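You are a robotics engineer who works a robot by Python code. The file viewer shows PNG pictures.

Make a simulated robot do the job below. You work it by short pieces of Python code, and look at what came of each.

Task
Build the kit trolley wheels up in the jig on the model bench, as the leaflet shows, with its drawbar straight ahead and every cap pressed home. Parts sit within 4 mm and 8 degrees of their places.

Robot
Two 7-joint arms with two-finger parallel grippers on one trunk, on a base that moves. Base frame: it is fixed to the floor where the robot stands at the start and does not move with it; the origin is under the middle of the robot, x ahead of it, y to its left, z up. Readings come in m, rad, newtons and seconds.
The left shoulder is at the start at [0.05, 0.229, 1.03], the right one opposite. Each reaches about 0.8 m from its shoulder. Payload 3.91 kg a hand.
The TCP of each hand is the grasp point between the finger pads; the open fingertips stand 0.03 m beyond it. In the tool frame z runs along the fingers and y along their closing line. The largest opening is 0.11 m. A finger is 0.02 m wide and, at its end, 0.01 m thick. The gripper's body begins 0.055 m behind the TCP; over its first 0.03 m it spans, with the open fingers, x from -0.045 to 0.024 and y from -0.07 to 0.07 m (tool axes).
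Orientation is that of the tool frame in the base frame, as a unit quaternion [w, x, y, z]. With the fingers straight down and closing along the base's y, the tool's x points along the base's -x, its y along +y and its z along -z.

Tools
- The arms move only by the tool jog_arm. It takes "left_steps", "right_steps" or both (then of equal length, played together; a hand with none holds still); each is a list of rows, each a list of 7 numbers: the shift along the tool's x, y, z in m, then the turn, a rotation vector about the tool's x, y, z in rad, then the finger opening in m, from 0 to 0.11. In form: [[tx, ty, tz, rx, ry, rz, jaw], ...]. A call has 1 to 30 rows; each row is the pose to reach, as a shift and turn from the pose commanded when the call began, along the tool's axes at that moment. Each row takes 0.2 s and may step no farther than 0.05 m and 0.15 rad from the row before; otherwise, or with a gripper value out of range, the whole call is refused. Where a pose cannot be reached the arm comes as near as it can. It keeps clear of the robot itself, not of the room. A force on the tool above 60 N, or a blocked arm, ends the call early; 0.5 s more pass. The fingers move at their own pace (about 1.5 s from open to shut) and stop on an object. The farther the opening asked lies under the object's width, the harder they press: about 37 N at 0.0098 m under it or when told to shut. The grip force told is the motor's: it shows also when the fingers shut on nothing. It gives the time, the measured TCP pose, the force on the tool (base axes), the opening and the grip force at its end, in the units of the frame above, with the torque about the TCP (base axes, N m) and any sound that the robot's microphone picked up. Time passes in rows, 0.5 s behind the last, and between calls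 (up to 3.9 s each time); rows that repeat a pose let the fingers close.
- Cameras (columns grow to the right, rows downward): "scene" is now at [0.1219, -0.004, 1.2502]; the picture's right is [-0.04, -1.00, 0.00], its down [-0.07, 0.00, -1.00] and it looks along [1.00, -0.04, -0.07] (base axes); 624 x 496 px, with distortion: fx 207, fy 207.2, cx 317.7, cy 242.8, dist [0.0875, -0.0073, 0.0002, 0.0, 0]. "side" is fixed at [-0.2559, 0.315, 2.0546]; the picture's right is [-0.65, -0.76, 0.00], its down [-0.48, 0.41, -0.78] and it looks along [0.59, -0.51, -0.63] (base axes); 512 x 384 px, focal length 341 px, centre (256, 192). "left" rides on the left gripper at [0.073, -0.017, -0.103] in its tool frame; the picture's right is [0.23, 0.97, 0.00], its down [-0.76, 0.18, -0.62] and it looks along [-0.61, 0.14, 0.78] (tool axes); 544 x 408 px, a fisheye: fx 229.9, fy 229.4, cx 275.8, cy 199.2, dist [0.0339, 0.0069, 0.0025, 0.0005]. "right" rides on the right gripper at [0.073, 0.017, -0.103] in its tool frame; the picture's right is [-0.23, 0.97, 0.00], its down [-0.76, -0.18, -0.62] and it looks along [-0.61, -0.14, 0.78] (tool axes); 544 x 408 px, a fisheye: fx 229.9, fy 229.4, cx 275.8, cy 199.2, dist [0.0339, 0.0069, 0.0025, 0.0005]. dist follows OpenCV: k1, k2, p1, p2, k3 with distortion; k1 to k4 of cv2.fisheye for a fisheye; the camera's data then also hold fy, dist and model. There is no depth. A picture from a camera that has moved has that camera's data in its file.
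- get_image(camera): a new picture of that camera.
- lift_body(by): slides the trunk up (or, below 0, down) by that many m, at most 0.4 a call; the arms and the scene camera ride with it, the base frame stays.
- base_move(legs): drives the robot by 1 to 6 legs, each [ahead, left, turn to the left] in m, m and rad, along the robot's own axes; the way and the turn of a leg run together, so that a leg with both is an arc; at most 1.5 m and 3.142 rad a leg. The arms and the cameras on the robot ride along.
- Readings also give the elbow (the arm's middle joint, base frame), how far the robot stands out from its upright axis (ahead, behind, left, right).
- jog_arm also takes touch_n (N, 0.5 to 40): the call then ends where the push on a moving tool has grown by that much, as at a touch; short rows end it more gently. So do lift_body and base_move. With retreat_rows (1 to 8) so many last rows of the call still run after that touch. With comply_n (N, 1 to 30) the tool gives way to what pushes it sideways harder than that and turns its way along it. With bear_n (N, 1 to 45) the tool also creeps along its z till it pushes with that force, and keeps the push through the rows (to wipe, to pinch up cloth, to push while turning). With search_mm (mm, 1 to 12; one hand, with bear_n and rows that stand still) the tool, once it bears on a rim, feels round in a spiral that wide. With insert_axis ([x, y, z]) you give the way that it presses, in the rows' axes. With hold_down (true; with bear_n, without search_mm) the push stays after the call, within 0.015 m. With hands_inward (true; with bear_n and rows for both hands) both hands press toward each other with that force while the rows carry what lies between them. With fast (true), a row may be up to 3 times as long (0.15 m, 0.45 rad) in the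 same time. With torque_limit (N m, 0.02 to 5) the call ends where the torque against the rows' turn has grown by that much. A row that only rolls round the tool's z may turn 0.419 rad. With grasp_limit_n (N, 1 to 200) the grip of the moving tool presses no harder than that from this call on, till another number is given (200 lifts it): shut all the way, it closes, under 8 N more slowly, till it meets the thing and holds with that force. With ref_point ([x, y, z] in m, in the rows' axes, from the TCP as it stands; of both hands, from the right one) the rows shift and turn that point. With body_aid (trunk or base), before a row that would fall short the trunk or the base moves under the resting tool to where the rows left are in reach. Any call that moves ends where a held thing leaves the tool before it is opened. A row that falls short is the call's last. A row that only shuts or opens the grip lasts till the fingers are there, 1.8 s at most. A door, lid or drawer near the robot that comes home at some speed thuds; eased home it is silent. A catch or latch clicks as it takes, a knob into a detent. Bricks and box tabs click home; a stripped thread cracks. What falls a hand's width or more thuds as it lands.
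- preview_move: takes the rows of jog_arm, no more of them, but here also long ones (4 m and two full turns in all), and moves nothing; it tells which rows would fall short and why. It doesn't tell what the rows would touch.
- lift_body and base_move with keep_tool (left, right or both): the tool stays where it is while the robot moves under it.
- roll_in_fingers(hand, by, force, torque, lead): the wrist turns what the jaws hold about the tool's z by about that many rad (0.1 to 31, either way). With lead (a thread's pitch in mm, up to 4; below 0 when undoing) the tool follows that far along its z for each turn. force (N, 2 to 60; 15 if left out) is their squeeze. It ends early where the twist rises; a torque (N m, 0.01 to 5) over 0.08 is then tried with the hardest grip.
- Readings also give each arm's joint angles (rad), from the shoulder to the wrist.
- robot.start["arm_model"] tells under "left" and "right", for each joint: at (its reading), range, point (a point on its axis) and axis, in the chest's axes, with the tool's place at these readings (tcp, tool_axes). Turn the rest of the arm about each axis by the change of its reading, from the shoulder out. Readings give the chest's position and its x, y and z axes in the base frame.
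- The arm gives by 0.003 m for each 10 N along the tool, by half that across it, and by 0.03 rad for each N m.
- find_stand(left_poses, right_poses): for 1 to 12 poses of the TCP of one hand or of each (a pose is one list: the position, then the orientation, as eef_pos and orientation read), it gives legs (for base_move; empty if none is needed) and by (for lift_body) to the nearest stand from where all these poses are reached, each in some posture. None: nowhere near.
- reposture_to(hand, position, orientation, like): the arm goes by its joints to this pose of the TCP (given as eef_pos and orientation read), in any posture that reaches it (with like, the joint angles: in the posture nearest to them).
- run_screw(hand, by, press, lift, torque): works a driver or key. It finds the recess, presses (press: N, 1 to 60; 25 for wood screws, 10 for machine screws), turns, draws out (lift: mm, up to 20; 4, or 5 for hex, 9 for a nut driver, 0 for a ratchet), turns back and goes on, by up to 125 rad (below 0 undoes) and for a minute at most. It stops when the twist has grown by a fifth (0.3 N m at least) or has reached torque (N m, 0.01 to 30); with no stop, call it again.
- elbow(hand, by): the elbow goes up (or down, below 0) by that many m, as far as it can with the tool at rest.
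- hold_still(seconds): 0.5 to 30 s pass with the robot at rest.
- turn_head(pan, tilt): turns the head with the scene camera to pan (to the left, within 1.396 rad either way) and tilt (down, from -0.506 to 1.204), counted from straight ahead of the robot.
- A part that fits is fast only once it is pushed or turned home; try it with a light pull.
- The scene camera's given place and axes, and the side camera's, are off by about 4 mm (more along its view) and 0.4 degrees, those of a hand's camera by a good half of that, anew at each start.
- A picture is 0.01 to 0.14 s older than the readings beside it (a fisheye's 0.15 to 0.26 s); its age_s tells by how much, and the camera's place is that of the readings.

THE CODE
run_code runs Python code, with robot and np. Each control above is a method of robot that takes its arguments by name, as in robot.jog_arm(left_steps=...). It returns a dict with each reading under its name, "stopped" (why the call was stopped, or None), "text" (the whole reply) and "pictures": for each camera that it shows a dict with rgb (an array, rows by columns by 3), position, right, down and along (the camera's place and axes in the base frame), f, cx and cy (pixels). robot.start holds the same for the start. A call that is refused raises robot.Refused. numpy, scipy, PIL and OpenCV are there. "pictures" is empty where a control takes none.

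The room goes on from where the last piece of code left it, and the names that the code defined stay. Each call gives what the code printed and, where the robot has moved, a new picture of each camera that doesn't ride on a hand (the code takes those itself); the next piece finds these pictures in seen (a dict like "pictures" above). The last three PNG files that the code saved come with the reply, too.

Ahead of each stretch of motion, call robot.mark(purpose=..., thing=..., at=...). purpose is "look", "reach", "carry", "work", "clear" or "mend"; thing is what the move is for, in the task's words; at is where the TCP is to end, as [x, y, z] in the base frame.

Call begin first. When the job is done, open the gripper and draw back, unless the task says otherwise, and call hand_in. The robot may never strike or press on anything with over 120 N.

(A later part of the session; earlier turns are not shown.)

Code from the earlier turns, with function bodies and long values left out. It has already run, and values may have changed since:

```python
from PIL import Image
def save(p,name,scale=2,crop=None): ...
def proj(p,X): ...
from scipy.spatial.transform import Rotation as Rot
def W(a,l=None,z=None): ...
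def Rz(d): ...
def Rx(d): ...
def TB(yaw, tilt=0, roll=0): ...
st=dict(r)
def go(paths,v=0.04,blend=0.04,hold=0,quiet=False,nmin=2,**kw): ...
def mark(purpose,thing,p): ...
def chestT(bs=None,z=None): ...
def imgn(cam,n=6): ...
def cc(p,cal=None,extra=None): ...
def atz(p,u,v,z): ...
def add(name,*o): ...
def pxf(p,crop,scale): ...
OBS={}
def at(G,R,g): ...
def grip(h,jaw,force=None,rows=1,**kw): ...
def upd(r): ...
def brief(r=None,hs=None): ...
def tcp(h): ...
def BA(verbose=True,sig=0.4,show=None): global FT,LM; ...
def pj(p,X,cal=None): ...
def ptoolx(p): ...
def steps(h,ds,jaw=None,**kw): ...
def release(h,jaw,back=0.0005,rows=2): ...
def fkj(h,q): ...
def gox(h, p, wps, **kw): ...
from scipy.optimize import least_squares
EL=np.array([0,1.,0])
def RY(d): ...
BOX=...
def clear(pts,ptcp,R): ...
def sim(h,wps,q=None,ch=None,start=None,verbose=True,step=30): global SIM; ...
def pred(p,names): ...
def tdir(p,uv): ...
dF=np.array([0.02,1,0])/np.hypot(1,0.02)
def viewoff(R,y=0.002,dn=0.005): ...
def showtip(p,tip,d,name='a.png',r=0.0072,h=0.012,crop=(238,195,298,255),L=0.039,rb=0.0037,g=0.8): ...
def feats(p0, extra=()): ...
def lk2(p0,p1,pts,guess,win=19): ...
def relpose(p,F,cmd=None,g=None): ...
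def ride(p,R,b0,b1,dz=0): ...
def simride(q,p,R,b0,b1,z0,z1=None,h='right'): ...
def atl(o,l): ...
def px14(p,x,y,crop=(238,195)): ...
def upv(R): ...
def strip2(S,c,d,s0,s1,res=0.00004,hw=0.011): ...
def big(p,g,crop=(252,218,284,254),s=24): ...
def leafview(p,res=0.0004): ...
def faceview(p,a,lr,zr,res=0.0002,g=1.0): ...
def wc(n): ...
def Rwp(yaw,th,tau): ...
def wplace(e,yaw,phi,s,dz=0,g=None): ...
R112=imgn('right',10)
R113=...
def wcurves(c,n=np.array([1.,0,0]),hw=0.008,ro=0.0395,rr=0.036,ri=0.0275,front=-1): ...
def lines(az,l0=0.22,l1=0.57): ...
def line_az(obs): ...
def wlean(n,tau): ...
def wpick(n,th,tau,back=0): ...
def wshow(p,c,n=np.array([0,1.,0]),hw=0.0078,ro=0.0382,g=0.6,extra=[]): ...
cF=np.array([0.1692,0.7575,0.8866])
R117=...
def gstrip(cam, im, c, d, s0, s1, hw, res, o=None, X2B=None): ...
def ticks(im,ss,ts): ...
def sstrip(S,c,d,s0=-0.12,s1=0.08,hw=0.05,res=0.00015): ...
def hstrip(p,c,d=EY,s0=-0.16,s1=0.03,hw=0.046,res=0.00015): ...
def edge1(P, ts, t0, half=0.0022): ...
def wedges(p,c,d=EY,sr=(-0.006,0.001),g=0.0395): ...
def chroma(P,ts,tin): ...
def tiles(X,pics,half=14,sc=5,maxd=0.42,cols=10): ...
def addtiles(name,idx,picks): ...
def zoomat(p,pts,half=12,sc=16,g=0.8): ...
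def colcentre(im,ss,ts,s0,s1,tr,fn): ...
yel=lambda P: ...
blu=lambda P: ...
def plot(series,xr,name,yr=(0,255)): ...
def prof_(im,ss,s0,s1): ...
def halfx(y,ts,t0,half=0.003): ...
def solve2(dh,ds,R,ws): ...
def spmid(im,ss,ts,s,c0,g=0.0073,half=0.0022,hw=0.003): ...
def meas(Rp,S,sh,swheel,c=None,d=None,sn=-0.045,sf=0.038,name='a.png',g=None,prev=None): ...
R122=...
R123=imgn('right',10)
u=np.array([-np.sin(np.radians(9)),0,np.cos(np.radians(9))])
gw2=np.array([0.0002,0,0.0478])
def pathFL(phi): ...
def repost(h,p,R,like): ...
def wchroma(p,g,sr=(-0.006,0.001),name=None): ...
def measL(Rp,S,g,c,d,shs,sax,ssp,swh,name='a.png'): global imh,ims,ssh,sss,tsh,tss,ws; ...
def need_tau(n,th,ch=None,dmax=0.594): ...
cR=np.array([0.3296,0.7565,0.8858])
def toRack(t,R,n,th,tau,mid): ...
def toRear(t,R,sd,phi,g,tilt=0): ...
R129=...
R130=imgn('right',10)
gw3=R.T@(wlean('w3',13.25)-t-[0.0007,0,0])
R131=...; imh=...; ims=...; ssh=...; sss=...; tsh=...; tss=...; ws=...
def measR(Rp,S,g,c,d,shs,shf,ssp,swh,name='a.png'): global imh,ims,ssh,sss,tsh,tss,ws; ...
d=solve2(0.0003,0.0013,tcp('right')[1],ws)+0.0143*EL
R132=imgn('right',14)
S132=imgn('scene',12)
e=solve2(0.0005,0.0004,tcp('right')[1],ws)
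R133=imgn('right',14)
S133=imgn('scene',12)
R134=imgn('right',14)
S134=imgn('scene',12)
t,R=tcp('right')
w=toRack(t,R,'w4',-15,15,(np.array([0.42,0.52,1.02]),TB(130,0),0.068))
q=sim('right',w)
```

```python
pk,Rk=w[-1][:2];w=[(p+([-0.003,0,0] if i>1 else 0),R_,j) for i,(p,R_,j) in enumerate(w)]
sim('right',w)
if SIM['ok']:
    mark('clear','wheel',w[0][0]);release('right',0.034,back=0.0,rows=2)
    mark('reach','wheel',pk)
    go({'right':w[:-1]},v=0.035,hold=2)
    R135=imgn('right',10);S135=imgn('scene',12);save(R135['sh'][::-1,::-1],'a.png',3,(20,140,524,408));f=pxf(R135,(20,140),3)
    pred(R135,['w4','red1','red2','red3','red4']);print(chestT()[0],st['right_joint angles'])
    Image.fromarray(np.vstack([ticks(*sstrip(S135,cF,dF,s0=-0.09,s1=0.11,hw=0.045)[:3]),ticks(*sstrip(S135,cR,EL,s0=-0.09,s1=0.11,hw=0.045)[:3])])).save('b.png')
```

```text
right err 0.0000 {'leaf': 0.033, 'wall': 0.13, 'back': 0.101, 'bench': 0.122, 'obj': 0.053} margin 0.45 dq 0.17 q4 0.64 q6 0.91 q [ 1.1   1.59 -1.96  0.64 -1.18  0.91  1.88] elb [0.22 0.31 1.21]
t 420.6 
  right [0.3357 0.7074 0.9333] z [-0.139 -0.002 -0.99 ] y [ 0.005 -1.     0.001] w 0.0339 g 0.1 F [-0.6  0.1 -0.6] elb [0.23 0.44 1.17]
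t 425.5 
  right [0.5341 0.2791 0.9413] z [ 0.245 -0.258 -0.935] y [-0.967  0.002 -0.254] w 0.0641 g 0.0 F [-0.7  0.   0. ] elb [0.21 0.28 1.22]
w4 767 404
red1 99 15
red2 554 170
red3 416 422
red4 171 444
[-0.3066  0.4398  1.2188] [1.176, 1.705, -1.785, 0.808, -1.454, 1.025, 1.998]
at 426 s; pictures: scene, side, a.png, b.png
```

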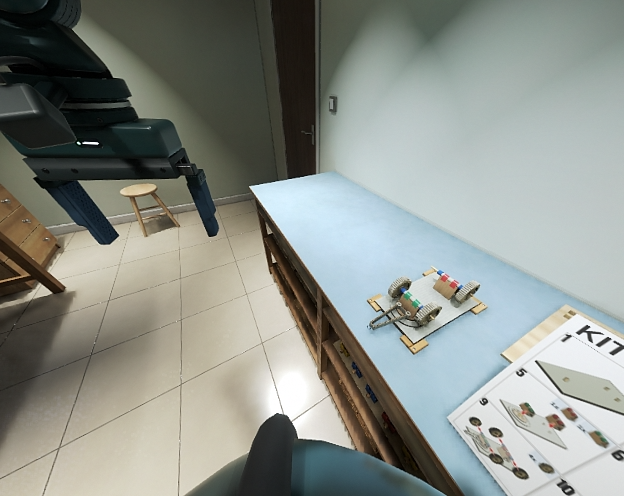

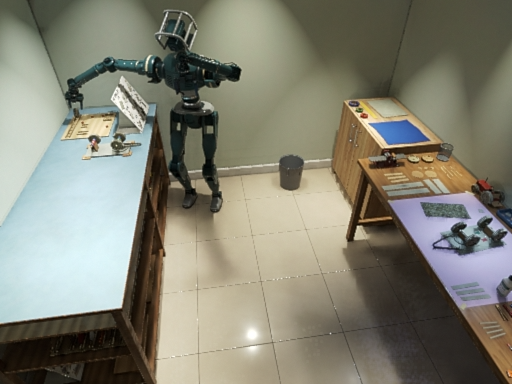

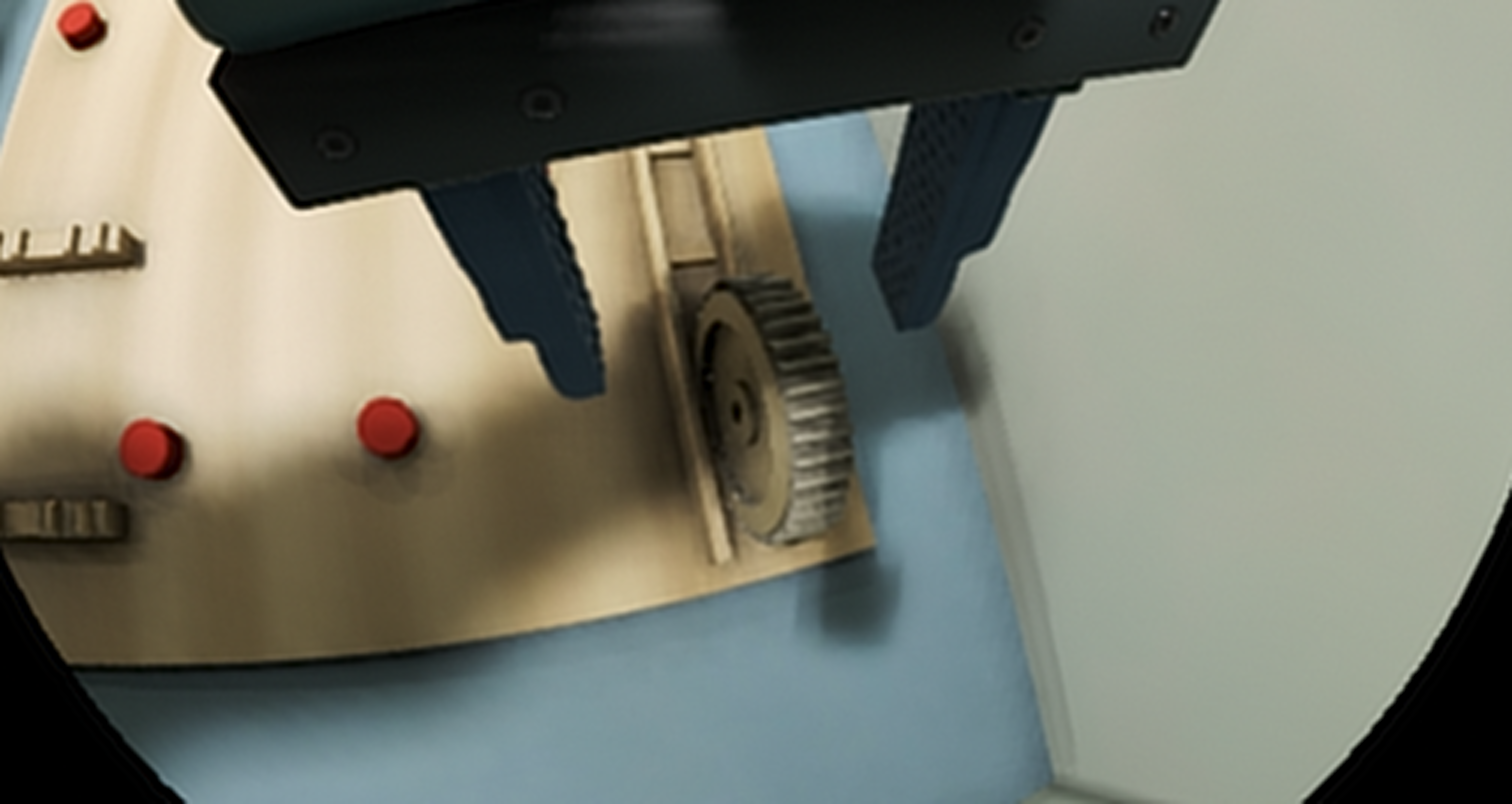

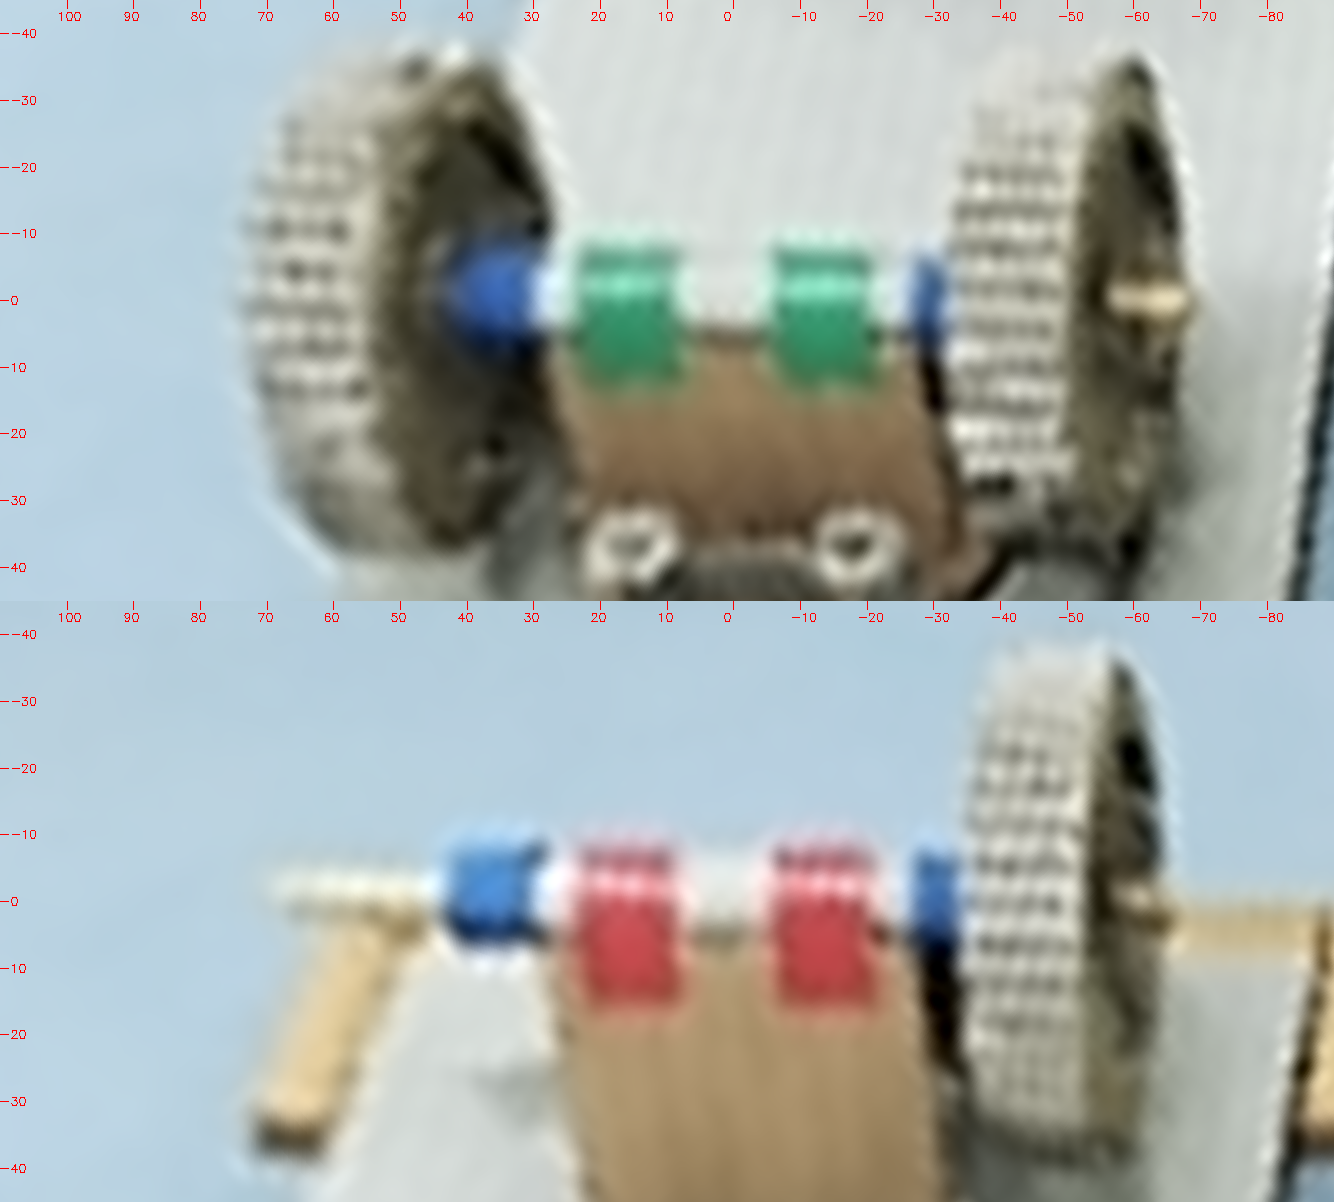

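```python
for n in OBS: OBS[n]=[o for o in OBS[n] if o[0] is not R129 and o[0] is not R130]
BA(show=['w3','w4','red1','red2','red3','red4'])
def pfit(p,obs,sp=0.004,sr=0.008):
    names=list(obs);uv=np.array([obs[n][1:] for n in names]);X=W(np.array([LM[n] for n in names]))
    s=least_squares(lambda e:np.r_[((proj(cc(p,None,e),X)-uv)/0.4).ravel(),e[:3]/sp,e[3:]/sr],np.zeros(6),x_scale=1e-3)
    p['ex']=s.x;t,R=ptoolx(p);t0,R0=p['tcp']
    print('res',(s.fun[:-6]*0.4).round(1),'tcp',t,'minus reading',((t-t0)*1e3).round(1),'rot',(Rot.from_matrix(R@R0.T).as_rotvec()*1e3).round(1));return t,R
pfit(R135,{'w4':f(739,410),'red3':f(385,425),'red4':f(146,448),'red1':f(78,20)})
f9=pxf(R129,(20,140),3);pfit(R129,{'w3':f9(728,420),'w4':f9(801,712),'red1':f9(66,235),'red2':f9(555,437),'red3':f9(421,721),'red4':f9(167,734)})
for p in (R112,R113,R117,R122,R123,R131): t,R=ptoolx(p);print(((t-p['tcp'][0])*1e3).round(1),(Rot.from_matrix(R@p['tcp'][1].T).as_rotvec()*1e3).round(1))
Rx135=imgn('right',6);print(np.abs(Rx135['f32']-R135['f32']).mean(),np.abs(Rx135['f32']-R135['f32']).max())
q=np.array(st['right_joint angles']);ch=chestT();t_,R_,pts,_=fkj('right',q);print(ch[1]@t_+ch[0],tcp('right')[0],clear(pts@ch[1].T+ch[0],*tcp('right')))
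```

```text
right [ 0.5  3.3 -2.9 -2.7  0.2 -2.4] +- [0.2 0.2 0.2 0.9 0.7 0.7]
w3       [0.5607 0.3451 0.8666] [0.3 0.3 0.4] [0.0, 0.4, 0.4, 0.3, 0.4, 0.4, 0.2, 0.2]
w4       [0.5607 0.2579 0.8667] [0.4 0.3 0.4] [1.4, 0.1, 0.2, 0.3, 0.2, 0.2, 0.1, 0.5]
red1     [0.321  0.443  0.8378] [0.2 0.2 0.4] [0.4, 0.2, 0.4, 0.4, 0.4, 0.4, 0.6, 6.1]
red2     [0.5134 0.3543 0.838 ] [0.3 0.2 0.4] [0.4, 0.4, 0.6, 0.5, 0.7, 0.6, 1.0, 0.6]
red3     [0.4597 0.2717 0.8379] [0.3 0.3 0.4] [0.3, 0.7, 0.5, 0.2, 0.4, 0.6, 0.3, 0.1]
red4     [0.3793 0.2704 0.8379] [0.3 0.4 0.4] [2.0, 0.7, 0.5, 0.4, 0.2, 0.3, 0.5, 0.3]
res [ 0.3  0.1 -0.7 -0.3  0.3  0.1 -0.   0.1] tcp [0.5432 0.2781 0.9409] minus reading [ 9.1 -1.  -0.4] rot [ 1.7  0.6 -7.1]
res [ 0.9  0.3  0.3 -0.4  0.1 -0.  -1.1  0.2 -0.7 -0.3  0.5  0.2] tcp [0.5463 0.355  0.9512] minus reading [ 5.4 -0.6  1. ] rot [-0.  -2.3 -8.2]
[-1.1  0.7 -1.8] [-0.3  1.5  3.1]
[ 0.2 -0.8 -0.5] [-2.9  0.2 -0.5]
[ 0.2 -0.3 -0.3] [ 1.2  0.2 -1.8]
[1.7 0.4 1. ] [ 3.4 -1.9 -3.2]
[2.2 0.3 0. ] [ 1.3 -6.8 -0.1]
[ 0.6 -0.3 -0.8] [-0.5 -1.4  6.2]
1.9015436 7.300003
[0.5344 0.2793 0.9417] [0.5341 0.2791 0.9413] {'leaf': np.float64(0.074), 'wall': np.float64(0.158), 'back': np.float64(0.11), 'bench': np.float64(0.152), 'obj': np.float64(0.084)}
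at 426 s; pictures: none, as the robot has not moved
```

```python
TRAY=['w1','w2','w3','w4','red1','red2','red3','red4']
for n in TRAY: OBS[n]=[o for o in OBS[n] if not any(o[0] is p for p in(R122,R123,R131))]
BA(show=TRAY);LM0={n:LM[n].copy() for n in TRAY}
TL={}
def trayfit(p,obs):
    # rigid shift and turn of the tray, with the camera pose as fitted or read
    global TL
    names=list(obs);uv=np.array([obs[n][1:] for n in names]);c0=np.array([0.44,0.39,0])
    mv=lambda x,X:(np.array(X)-c0)@Rz(np.degrees(x[2])).T+c0+[x[0],x[1],0]
    s=least_squares(lambda x:np.r_[((proj(cc(p,None,x[3:]),W(mv(x,[LM0[n] for n in names])))-uv)/0.4).ravel(),x[3:6]/0.0008,x[6:]/0.003,x[2]/0.03],np.zeros(9),x_scale=1e-3)
    p['ex']=s.x[3:];TL={n:mv(s.x,LM0[n]) for n in TRAY};print('tray shift',(s.x[:3]*1e3).round(1),'res',(s.fun[:-7]*0.4).round(1),'ex',(s.x[3:]*1e3).round(1));return s.x[:3]
xt=trayfit(R135,{'w4':f(739,410),'red3':f(385,425),'red4':f(146,448),'red1':f(78,20)});print(TL)
t,R=ptoolx(R131);print('red1 from R131',atz(*pxf(R131,(20,140),3)(143,479),0.8374))
def predT(p,names):
    for n in names:
        u_,v_=pj(p,TL[n])[0];print(n,round((543-u_-20+.5)*3-.5),round((407-v_-140+.5)*3-.5))
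```

```text
right [ 0.6  3.2 -2.8 -2.5  0.3 -2.6] +- [0.2 0.2 0.2 0.9 0.7 0.7]
w1       [0.5614 0.5199 0.8663] [0.3 0.3 0.4] [0.4, 0.3, 0.1, 0.1, 0.2, 0.1, 0.1, 0.1]
w2       [0.5614 0.4326 0.8663] [0.3 0.2 0.4] [0.6, 0.2, 0.3, 0.1, 0.2, 0.5, 0.3, 0.1]
w3       [0.5612 0.345  0.8664] [0.4 0.3 0.4] [0.2, 0.1, 0.0, 0.4, 0.4, 0.2, 0.4, 0.3]
w4       [0.5611 0.2577 0.8665] [0.4 0.4 0.4] [1.3, 0.1, 0.2, 0.2, 0.2, 0.3, 0.1, 0.5]
red1     [0.3212 0.443  0.8377] [0.2 0.3 0.4] [0.5, 0.5, 0.4, 0.2, 0.4, 0.3, 0.5, 0.4]
red2     [0.5139 0.3542 0.8377] [0.3 0.3 0.4] [0.2, 0.6, 0.5, 0.4, 0.5, 0.5, 0.8, 0.6]
red3     [0.46   0.2715 0.8376] [0.3 0.3 0.4] [0.3, 0.7, 0.5, 0.2, 0.4, 0.6, 0.3, 0.1]
red4     [0.3796 0.2703 0.8377] [0.3 0.4 0.5] [2.0, 0.7, 0.5, 0.4, 0.2, 0.3, 0.5, 0.2]
tray shift [-11.1  -0.    5.9] res [ 0.3  0.1 -0.6 -0.3  0.3  0.1  0.1  0.2] ex [-0.   0.1 -0.1 -0.5  1.6  1.1]
{'w1': array([0.5495, 0.5206, 0.8663]), 'w2': array([0.55  , 0.4333, 0.8663]), 'w3': array([0.5503, 0.3457, 0.8664]), 'w4': array([0.5508, 0.2584, 0.8665]), 'red1': array([0.3098, 0.4423, 0.8377]), 'red2': array([0.503 , 0.3546, 0.8377]), 'red3': array([0.4497, 0.2717, 0.8376]), 'red4': array([0.3692, 0.2699, 0.8377])}
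red1 from R131 [0.3122 0.4429 0.8374]
at 426 s; pictures: none, as the robot has not moved
```

```python
BOX['tray']=((0.283,0.22,0.82),(0.61,0.57,0.841));BOX['cradle']=((0.293,0.245,0.82),(0.36,0.35,0.848));BOX.pop('rack')
def wlean(n,tau):
    s,c=np.sin(np.radians(tau)),np.cos(np.radians(tau));return np.array([TL[n][0]-0.0002+0.0025+0.0075*c-0.0382*s,TL[n][1],0.828+0.0075*s+0.0382*c])
print(need_tau('w4',-15))
pk,Rk=wpick('w4',-15,13.2);w=[(pk-0.022*Rk[:,2],Rk,0.064),(pk,Rk,0.064)];sim('right',w)
if SIM['ok']:
    gox('right',R135,w,v=0.007,blend=0.01,hold=2,touch_n=5)
    R136=imgn('right',10);save(R136['sh'][::-1,::-1],'a.png',3,(20,140,524,408));f=pxf(R136,(20,140),3)
    predT(R136,['w4','red2','red3','red4']);print(pk)
```

```text
13.5
right err 0.0000 {'leaf': 0.058, 'wall': 0.149, 'back': 0.101, 'bench': 0.124, 'obj': 0.108} margin 0.57 dq 0.11 q4 0.60 q6 0.95 q [ 1.12  1.58 -1.96  0.6  -1.16  0.95  1.85] elb [0.22 0.31 1.2 ]
t 427.6 
  right [0.5422 0.273  0.9132] z [ 0.226 -0.256 -0.94 ] y [-0.972  0.003 -0.235] w 0.0641 g 0.1 F [ 0.1 -0.2  0.6] elb [0.22 0.31 1.21]
w4 739 373
red2 509 116
red3 343 392
red4 84 414
[0.5411 0.2708 0.912 ]
at 428 s; pictures: scene, side, a.png
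```

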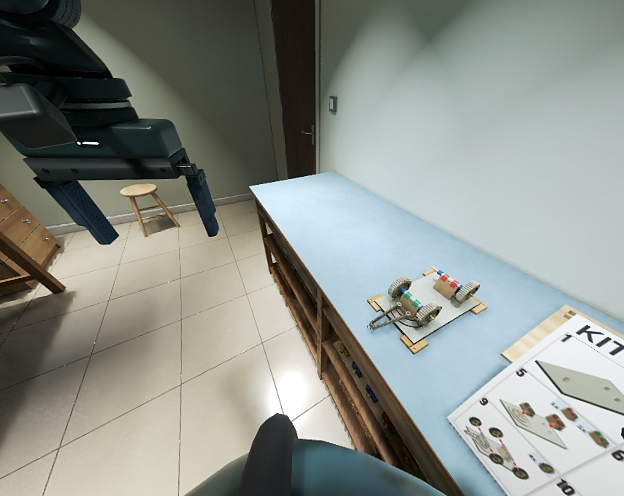

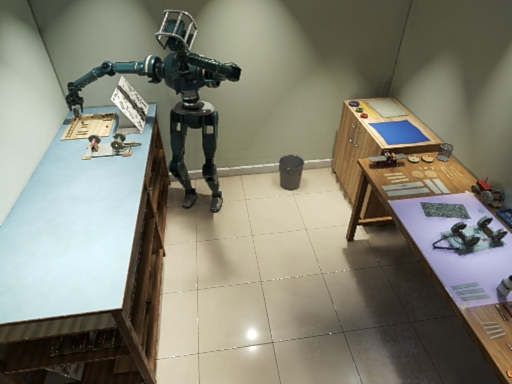

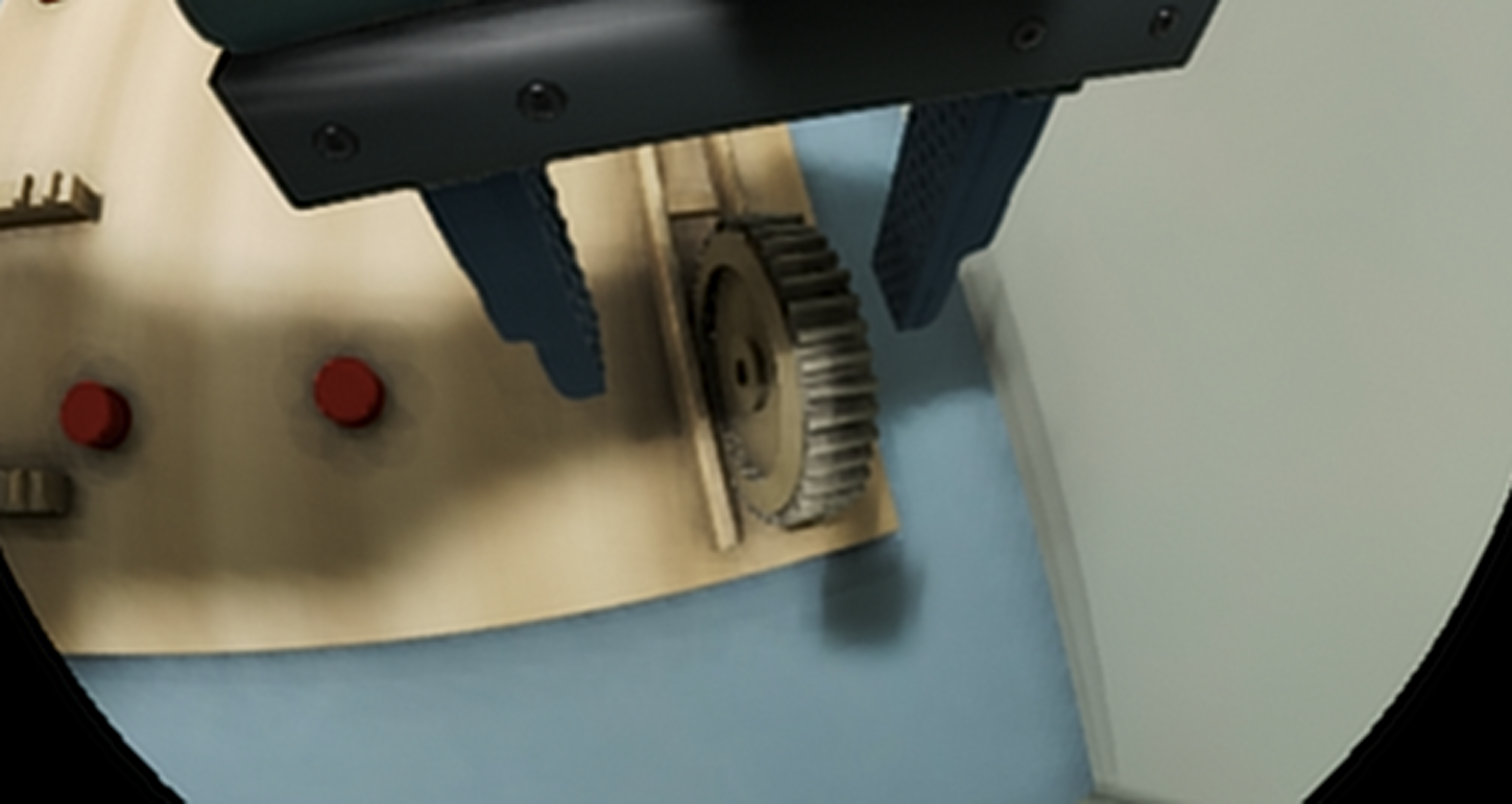

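```python
trayfit(R136,{'w4':f(742,372),'red3':f(346,390),'red4':f(88,413)})
t,R=ptoolx(R136);gw4=R.T@(wlean('w4',13.2)-t);print(gw4);gw4[1]=0
grip('right',0.0,force=16,rows=1)
dR2=np.array([0,1,0.024]);dR2/=np.linalg.norm(dR2);cR2=np.array([0.3296,0.7565,0.8860])
RA=Rx(1.0)@RY(-6)@TB(180);pA=at(cR2+0.090*dR2,RA,gw4)
if 0.017<st['right_width']<0.0205:
    mark('carry','wheel',pA-0.04*dR2)
    steps('right',[u*s for s in(0.002,0.005,0.009,0.015,0.023,0.035)])
    R137=imgn('right',10)
    if 0.017<st['right_width']<0.0188:
        r=upd(robot.lift_body(by=0.055));brief(r);print(chestT()[0],st['right_joint angles'])
        w=[(np.array([0.44,0.56,1.035]),RY(-6)@TB(135,0)),(pA+[0.02,-0.04,0.09],RA),(pA+[0.005,0.002,0.04],RA),(pA,RA),(pA-0.04*dR2,RA)]
        sim('right',w)
```

```text
tray shift [-10.2   0.3   4.5] res [ 0.   0.1 -0.2 -0.2  0.2  0.1] ex [-0.1  0.2 -0.3  0.2  0.8  0.4]
[0.0017 0.0001 0.0492]
t 430.5 
  right [0.5416 0.2717 0.9139] z [ 0.222 -0.262 -0.939] y [-0.973  0.    -0.23 ] w 0.0186 g 13.3 F [3.  0.8 2.5] elb [0.22 0.32 1.21]
t 432.3 
  right [0.537  0.2717 0.9482] z [ 0.228 -0.26  -0.938] y [-0.972  0.001 -0.237] w 0.0182 g 13.7 F [-0.1  0.1  0.1] elb [0.21 0.28 1.22]
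t 433.5 
  right [0.5372 0.2711 1.0027] z [ 0.228 -0.259 -0.938] y [-0.972  0.    -0.236] w 0.0182 g 13.9 F [-0.4  0.1  0.7] elb [0.21 0.29 1.28]
[-0.3057  0.4397  1.2745] [1.26, 1.698, -1.833, 0.756, -1.456, 1.065, 1.941]
right err 0.0000 {'leaf': 0.057, 'wall': 0.156, 'back': 0.108, 'bench': 0.159, 'obj': 0.074} margin 0.59 dq 0.15 q4 0.65 q6 1.07 q [ 1.27  0.85 -1.55  0.92 -1.71  1.24  1.32] elb [0.2  0.53 1.21]
at 434 s; pictures: scene, side
```

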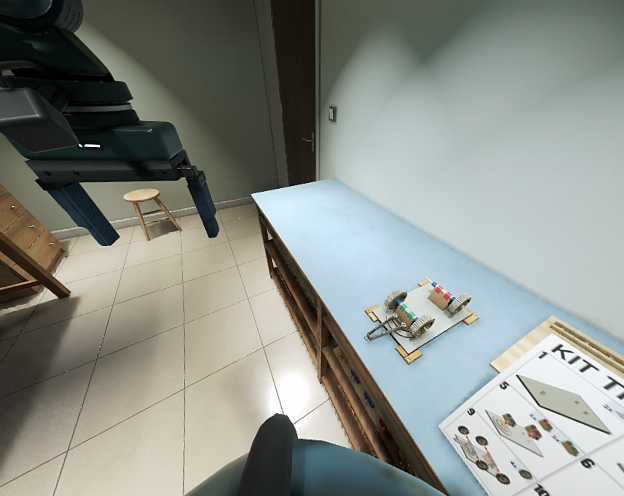

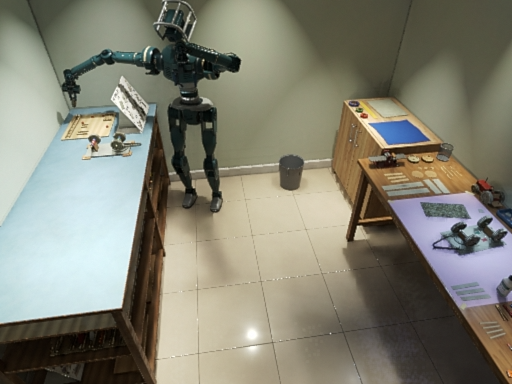

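```python
w=[(np.array([0.44,0.56,1.045]),RY(-6)@TB(135,0)),(pA+[0.02,-0.02,0.10],RA),(pA+[0.004,0.002,0.045],RA),(pA,RA),(pA-0.04*dR2,RA)]
sim('right',w)
if SIM['ok']:
    go({'right':[(p,R_,0.0) for p,R_ in w[:-1]]},v=0.035,hold=3)
    R138=imgn('right',14);S138=imgn('scene',12);save(R138['sh'][::-1,::-1],'b.png',3,(20,140,524,408));f=pxf(R138,(20,140),3)
    pred(R138,['sFR','sFL','sBR','sBL','stF','stB']);print(chestT()[0],st['right_joint angles'])
    measL(R138,S138,gw4,cR2,dR2,0.053,0.055,0.036,0.089);wchroma(R138,gw4);print(ws)
```

```text
right err 0.0000 {'leaf': 0.056, 'wall': 0.155, 'back': 0.108, 'bench': 0.159, 'obj': 0.074} margin 0.56 dq 0.15 q4 0.66 q6 1.07 q [ 1.26  0.85 -1.53  0.92 -1.72  1.25  1.32] elb [0.2  0.53 1.21]
t 438.6 
  right [0.3212 0.8459 0.9383] z [ 0.1    0.017 -0.995] y [-0.001 -1.    -0.017] w 0.0182 g 13.9 F [0.3 0.2 0.6] elb [0.17 0.58 1.2 ]
sFR 317 43
sFL 628 -15
sBR 262 684
sBL 768 626
stF 166 43
stB 66 329
[-0.3054  0.4395  1.276 ] [1.272, 0.661, -1.485, 0.623, -1.719, 1.269, 1.21]
hand spacer [2.   7.16]
hand axle (np.float64(1.88), np.float64(4.01))
scene axle [-2.4   0.09]
scene spacer blue top -7.05, red bottom 9.22
scene wheel bottom 39.52
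wheel edges -40.94 38.27 mid -1.33 half 39.60
[-0.6934  0.0173 -0.7204]
at 439 s; pictures: scene, side, b.png, a.png
```

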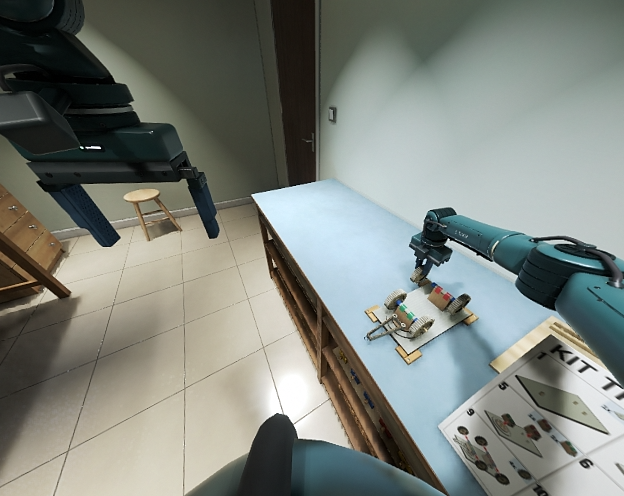

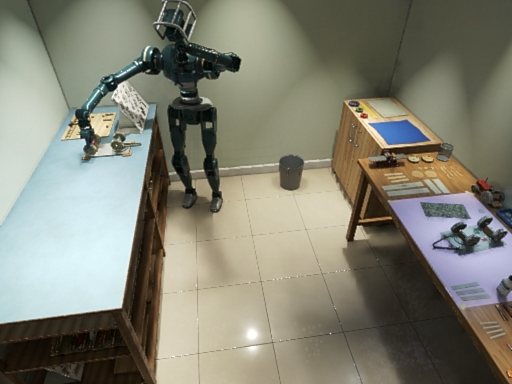

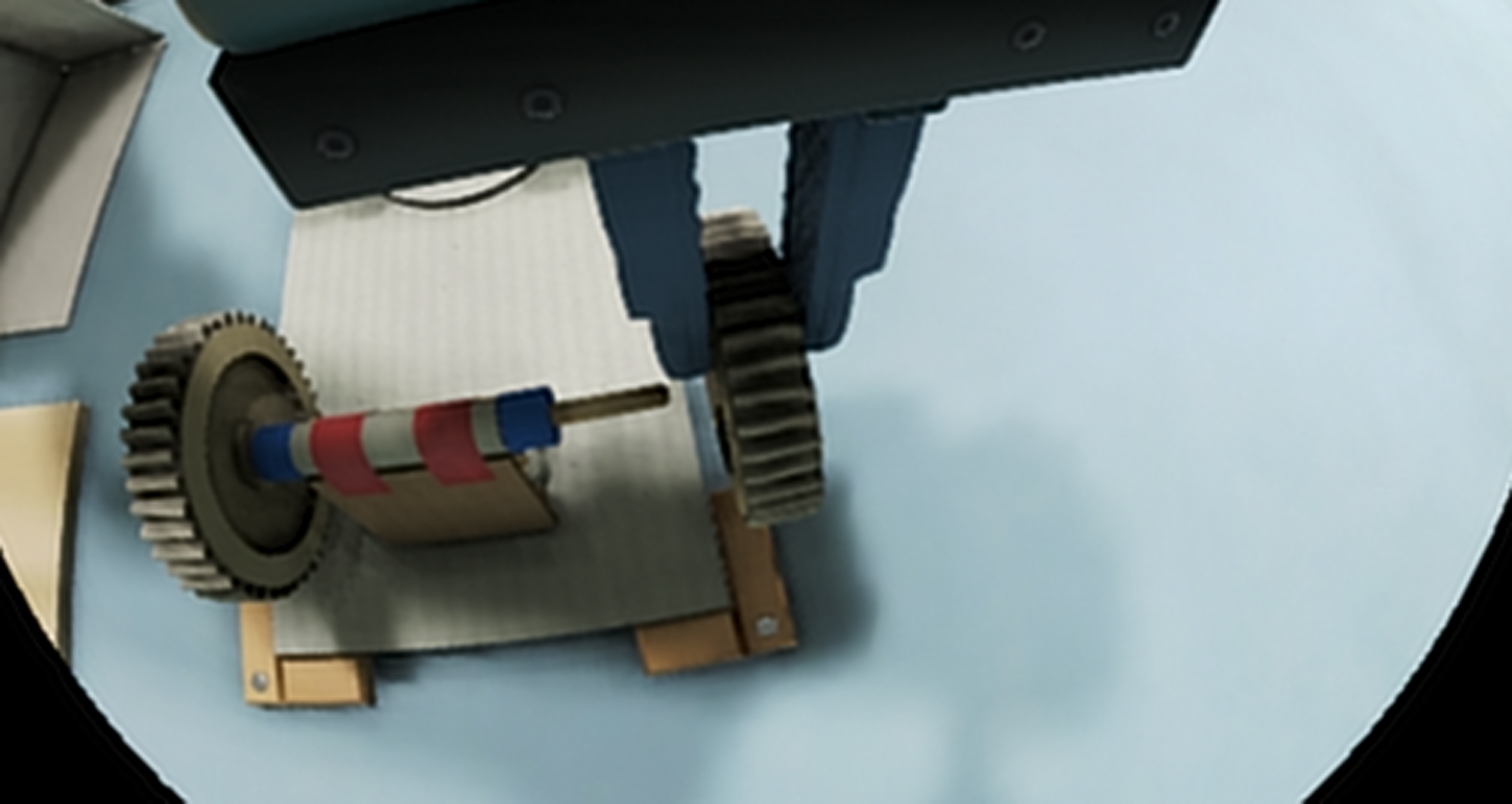

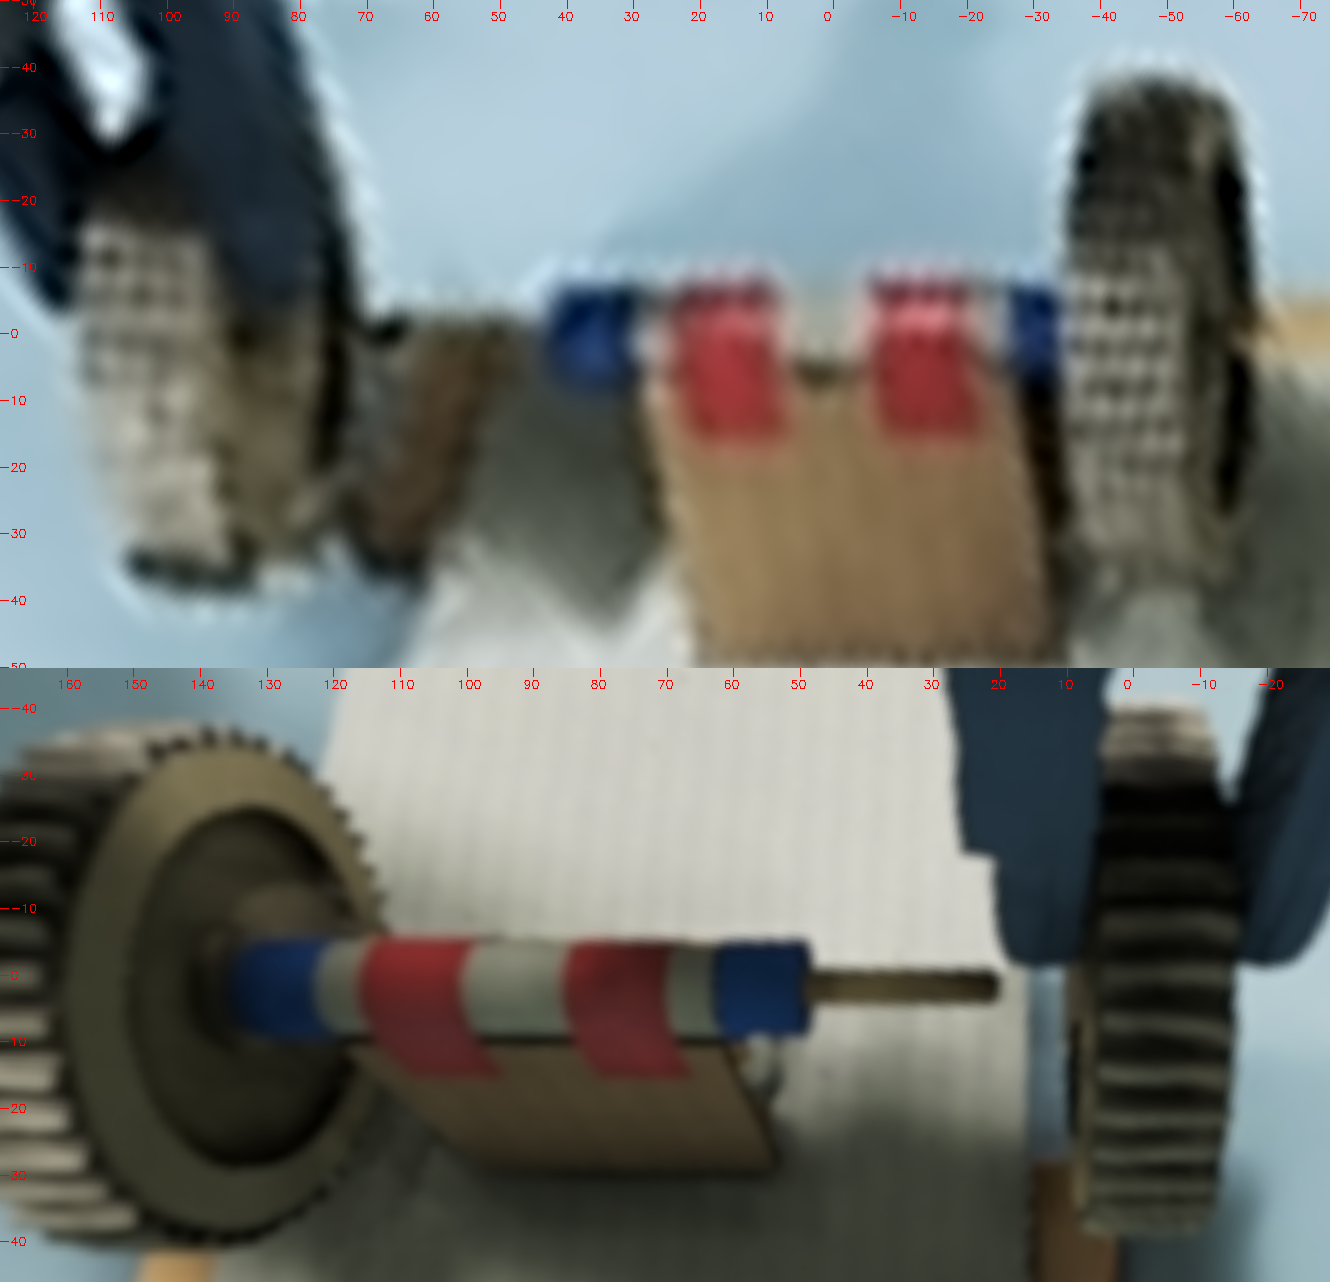

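```python
add('sBR',f(260,681));add('sBL',f(767,626));add('stB',f(68,326));add('stF',f(165,42))
BA(verbose=False);t,R=ptoolx(R138);print(R138['ex'],'wheel',t+R@gw4)
print('axle',[np.round(spmid(imh,ssh,tsh,s,0.0018,0.0027,0.0016,0.002),2) for s in(0.025,0.03,0.036,0.043)])
P=prof_(imh,ssh,-0.005,0.001);P2=prof_(imh,ssh,-0.010,-0.007);plot([(tsh*1e3,P[:,k]) for k in range(3)]+[(tsh*1e3,P2[:,k]) for k in range(3)],(-46,46),'b.png')
print('scene axle top',[round(halfx(prof_(ims,sss,s-0.003,s+0.003)[:,1],tss,-0.0024)*1e3,2) for s in(0.048,0.055,0.062)])
print('scene wheel bottom',[round(halfx(prof_(ims,sss,s-0.003,s+0.003)[:,1],tss,0.039)*1e3,2) for s in(0.088,0.092,0.096,0.1)])
print('RR wheel top',[round(halfx(prof_(ims,sss,s-0.003,s+0.003)[:,1],tss,-0.038)*1e3,2) for s in(-0.045,-0.05)])
```

```text
[-0.0003 -0.0002 -0.0001  0.0009  0.0004 -0.0013] wheel [0.3281 0.8466 0.8883]
axle [array([1.73, 2.61]), array([1.76, 2.65]), array([1.78, 2.69]), array([1.75, 2.7 ])]
scene axle top [np.float64(-2.65), np.float64(-2.45), np.float64(-3.16)]
scene wheel bottom [np.float64(39.54), np.float64(39.4), np.float64(39.18), np.float64(38.3)]
RR wheel top [np.float64(-38.28), np.float64(-38.07)]
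at 439 s; pictures: b.png
```

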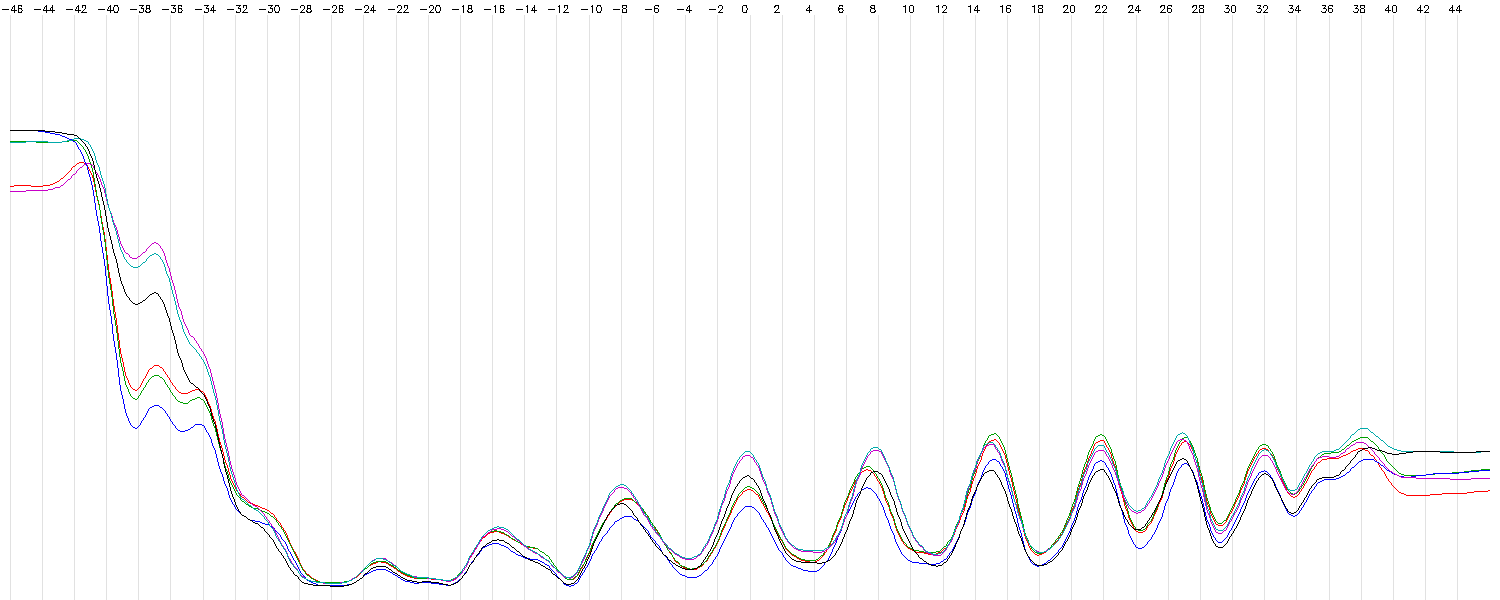

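```python
d=solve2(0.0023,-0.0004,tcp('right')[1],ws)-0.0093*dR2;print(d)
steps('right',[d*[min(1,k/3),k/4,min(1,k/3)] for k in range(1,5)]+[d]*4)
R139=imgn('right',14);S139=imgn('scene',12)
measL(R139,S139,gw4,cR2,dR2,0.044,0.055,0.036,0.080)
print('axle',[np.round(spmid(imh,ssh,tsh,s,-0.0005,0.0027,0.0016,0.002),2) for s in(0.025,0.03,0.035)])
print('scene axle top',[round(halfx(prof_(ims,sss,s-0.003,s+0.003)[:,1],tss,-0.0024)*1e3,2) for s in(0.048,0.055)])
print('scene wheel bottom',[round(halfx(prof_(ims,sss,s-0.003,s+0.003)[:,1],tss,0.039)*1e3,2) for s in(0.079,0.083,0.087,0.091)])
```

```text
[ 0.002  -0.0093 -0.0016]
t 440.3 
  right [0.3234 0.8363 0.9376] z [ 0.101  0.018 -0.995] y [-0.    -1.    -0.018] w 0.0182 g 13.6 F [0.2 0.  0.2] elb [0.18 0.57 1.2 ]
hand spacer [0.18 7.19]
hand axle (np.float64(-0.02), np.float64(3.81))
scene axle [-1.24  3.55]
scene spacer blue top -7.04, red bottom 9.59
scene wheel bottom 38.66
axle [array([-0.05,  2.62]), array([-0.09,  2.69]), array([-0.04,  2.68])]
scene axle top [np.float64(-2.84), np.float64(-4.53)]
scene wheel bottom [np.float64(38.72), np.float64(38.64), np.float64(38.36), np.float64(37.78)]
at 440 s; pictures: scene, side, a.png
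```

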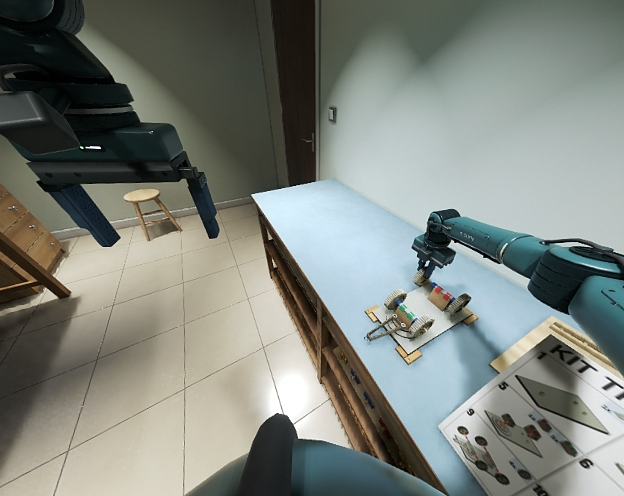

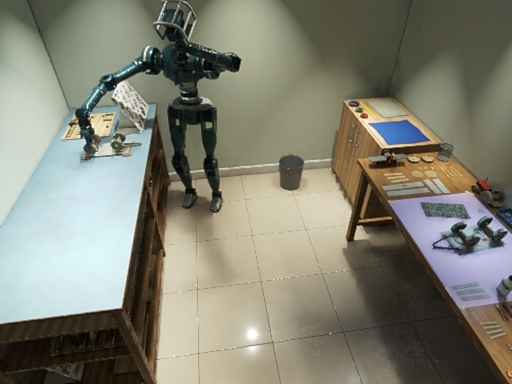

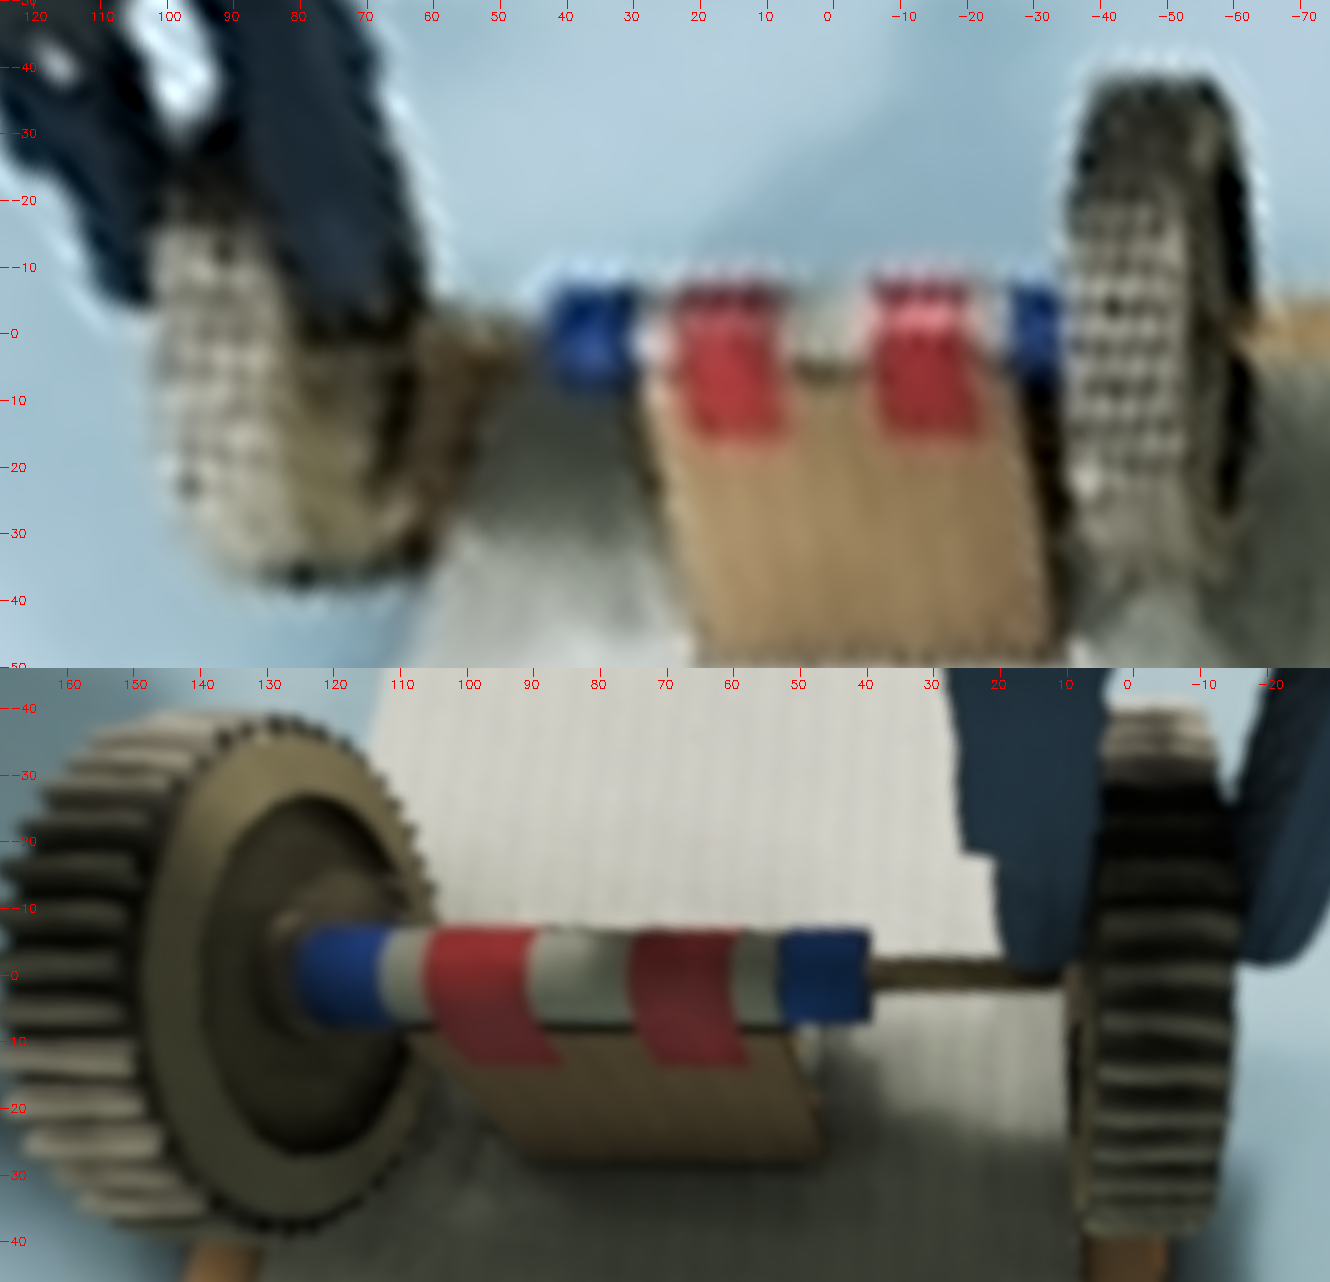

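```python
e=solve2(0.0004,0.0003,tcp('right')[1],ws);print(e)
steps('right',[e,e]+[e-dR2*0.001*k for k in range(1,13)]+[e-dR2*0.012]*3,touch_n=4)
R140=imgn('right',14);S140=imgn('scene',12)
measL(R140,S140,gw4,cR2,dR2,0.033,0.050,0.036,0.068)
```

```text
[ 0.0002  0.     -0.0006]
t 443.9 
  right [0.3232 0.8242 0.9359] z [ 0.1    0.018 -0.995] y [ 0.001 -1.    -0.018] w 0.0182 g 14.4 F [-0.  -0.4 -0.8] elb [0.19 0.55 1.2 ]
hand spacer [-0.39  7.16]
hand axle (np.float64(0.11), np.float64(2.61))
scene axle [-0.88  0.22]
scene spacer blue top -6.79, red bottom 9.56
scene wheel bottom 39.42
at 444 s; pictures: scene, side, a.png
```

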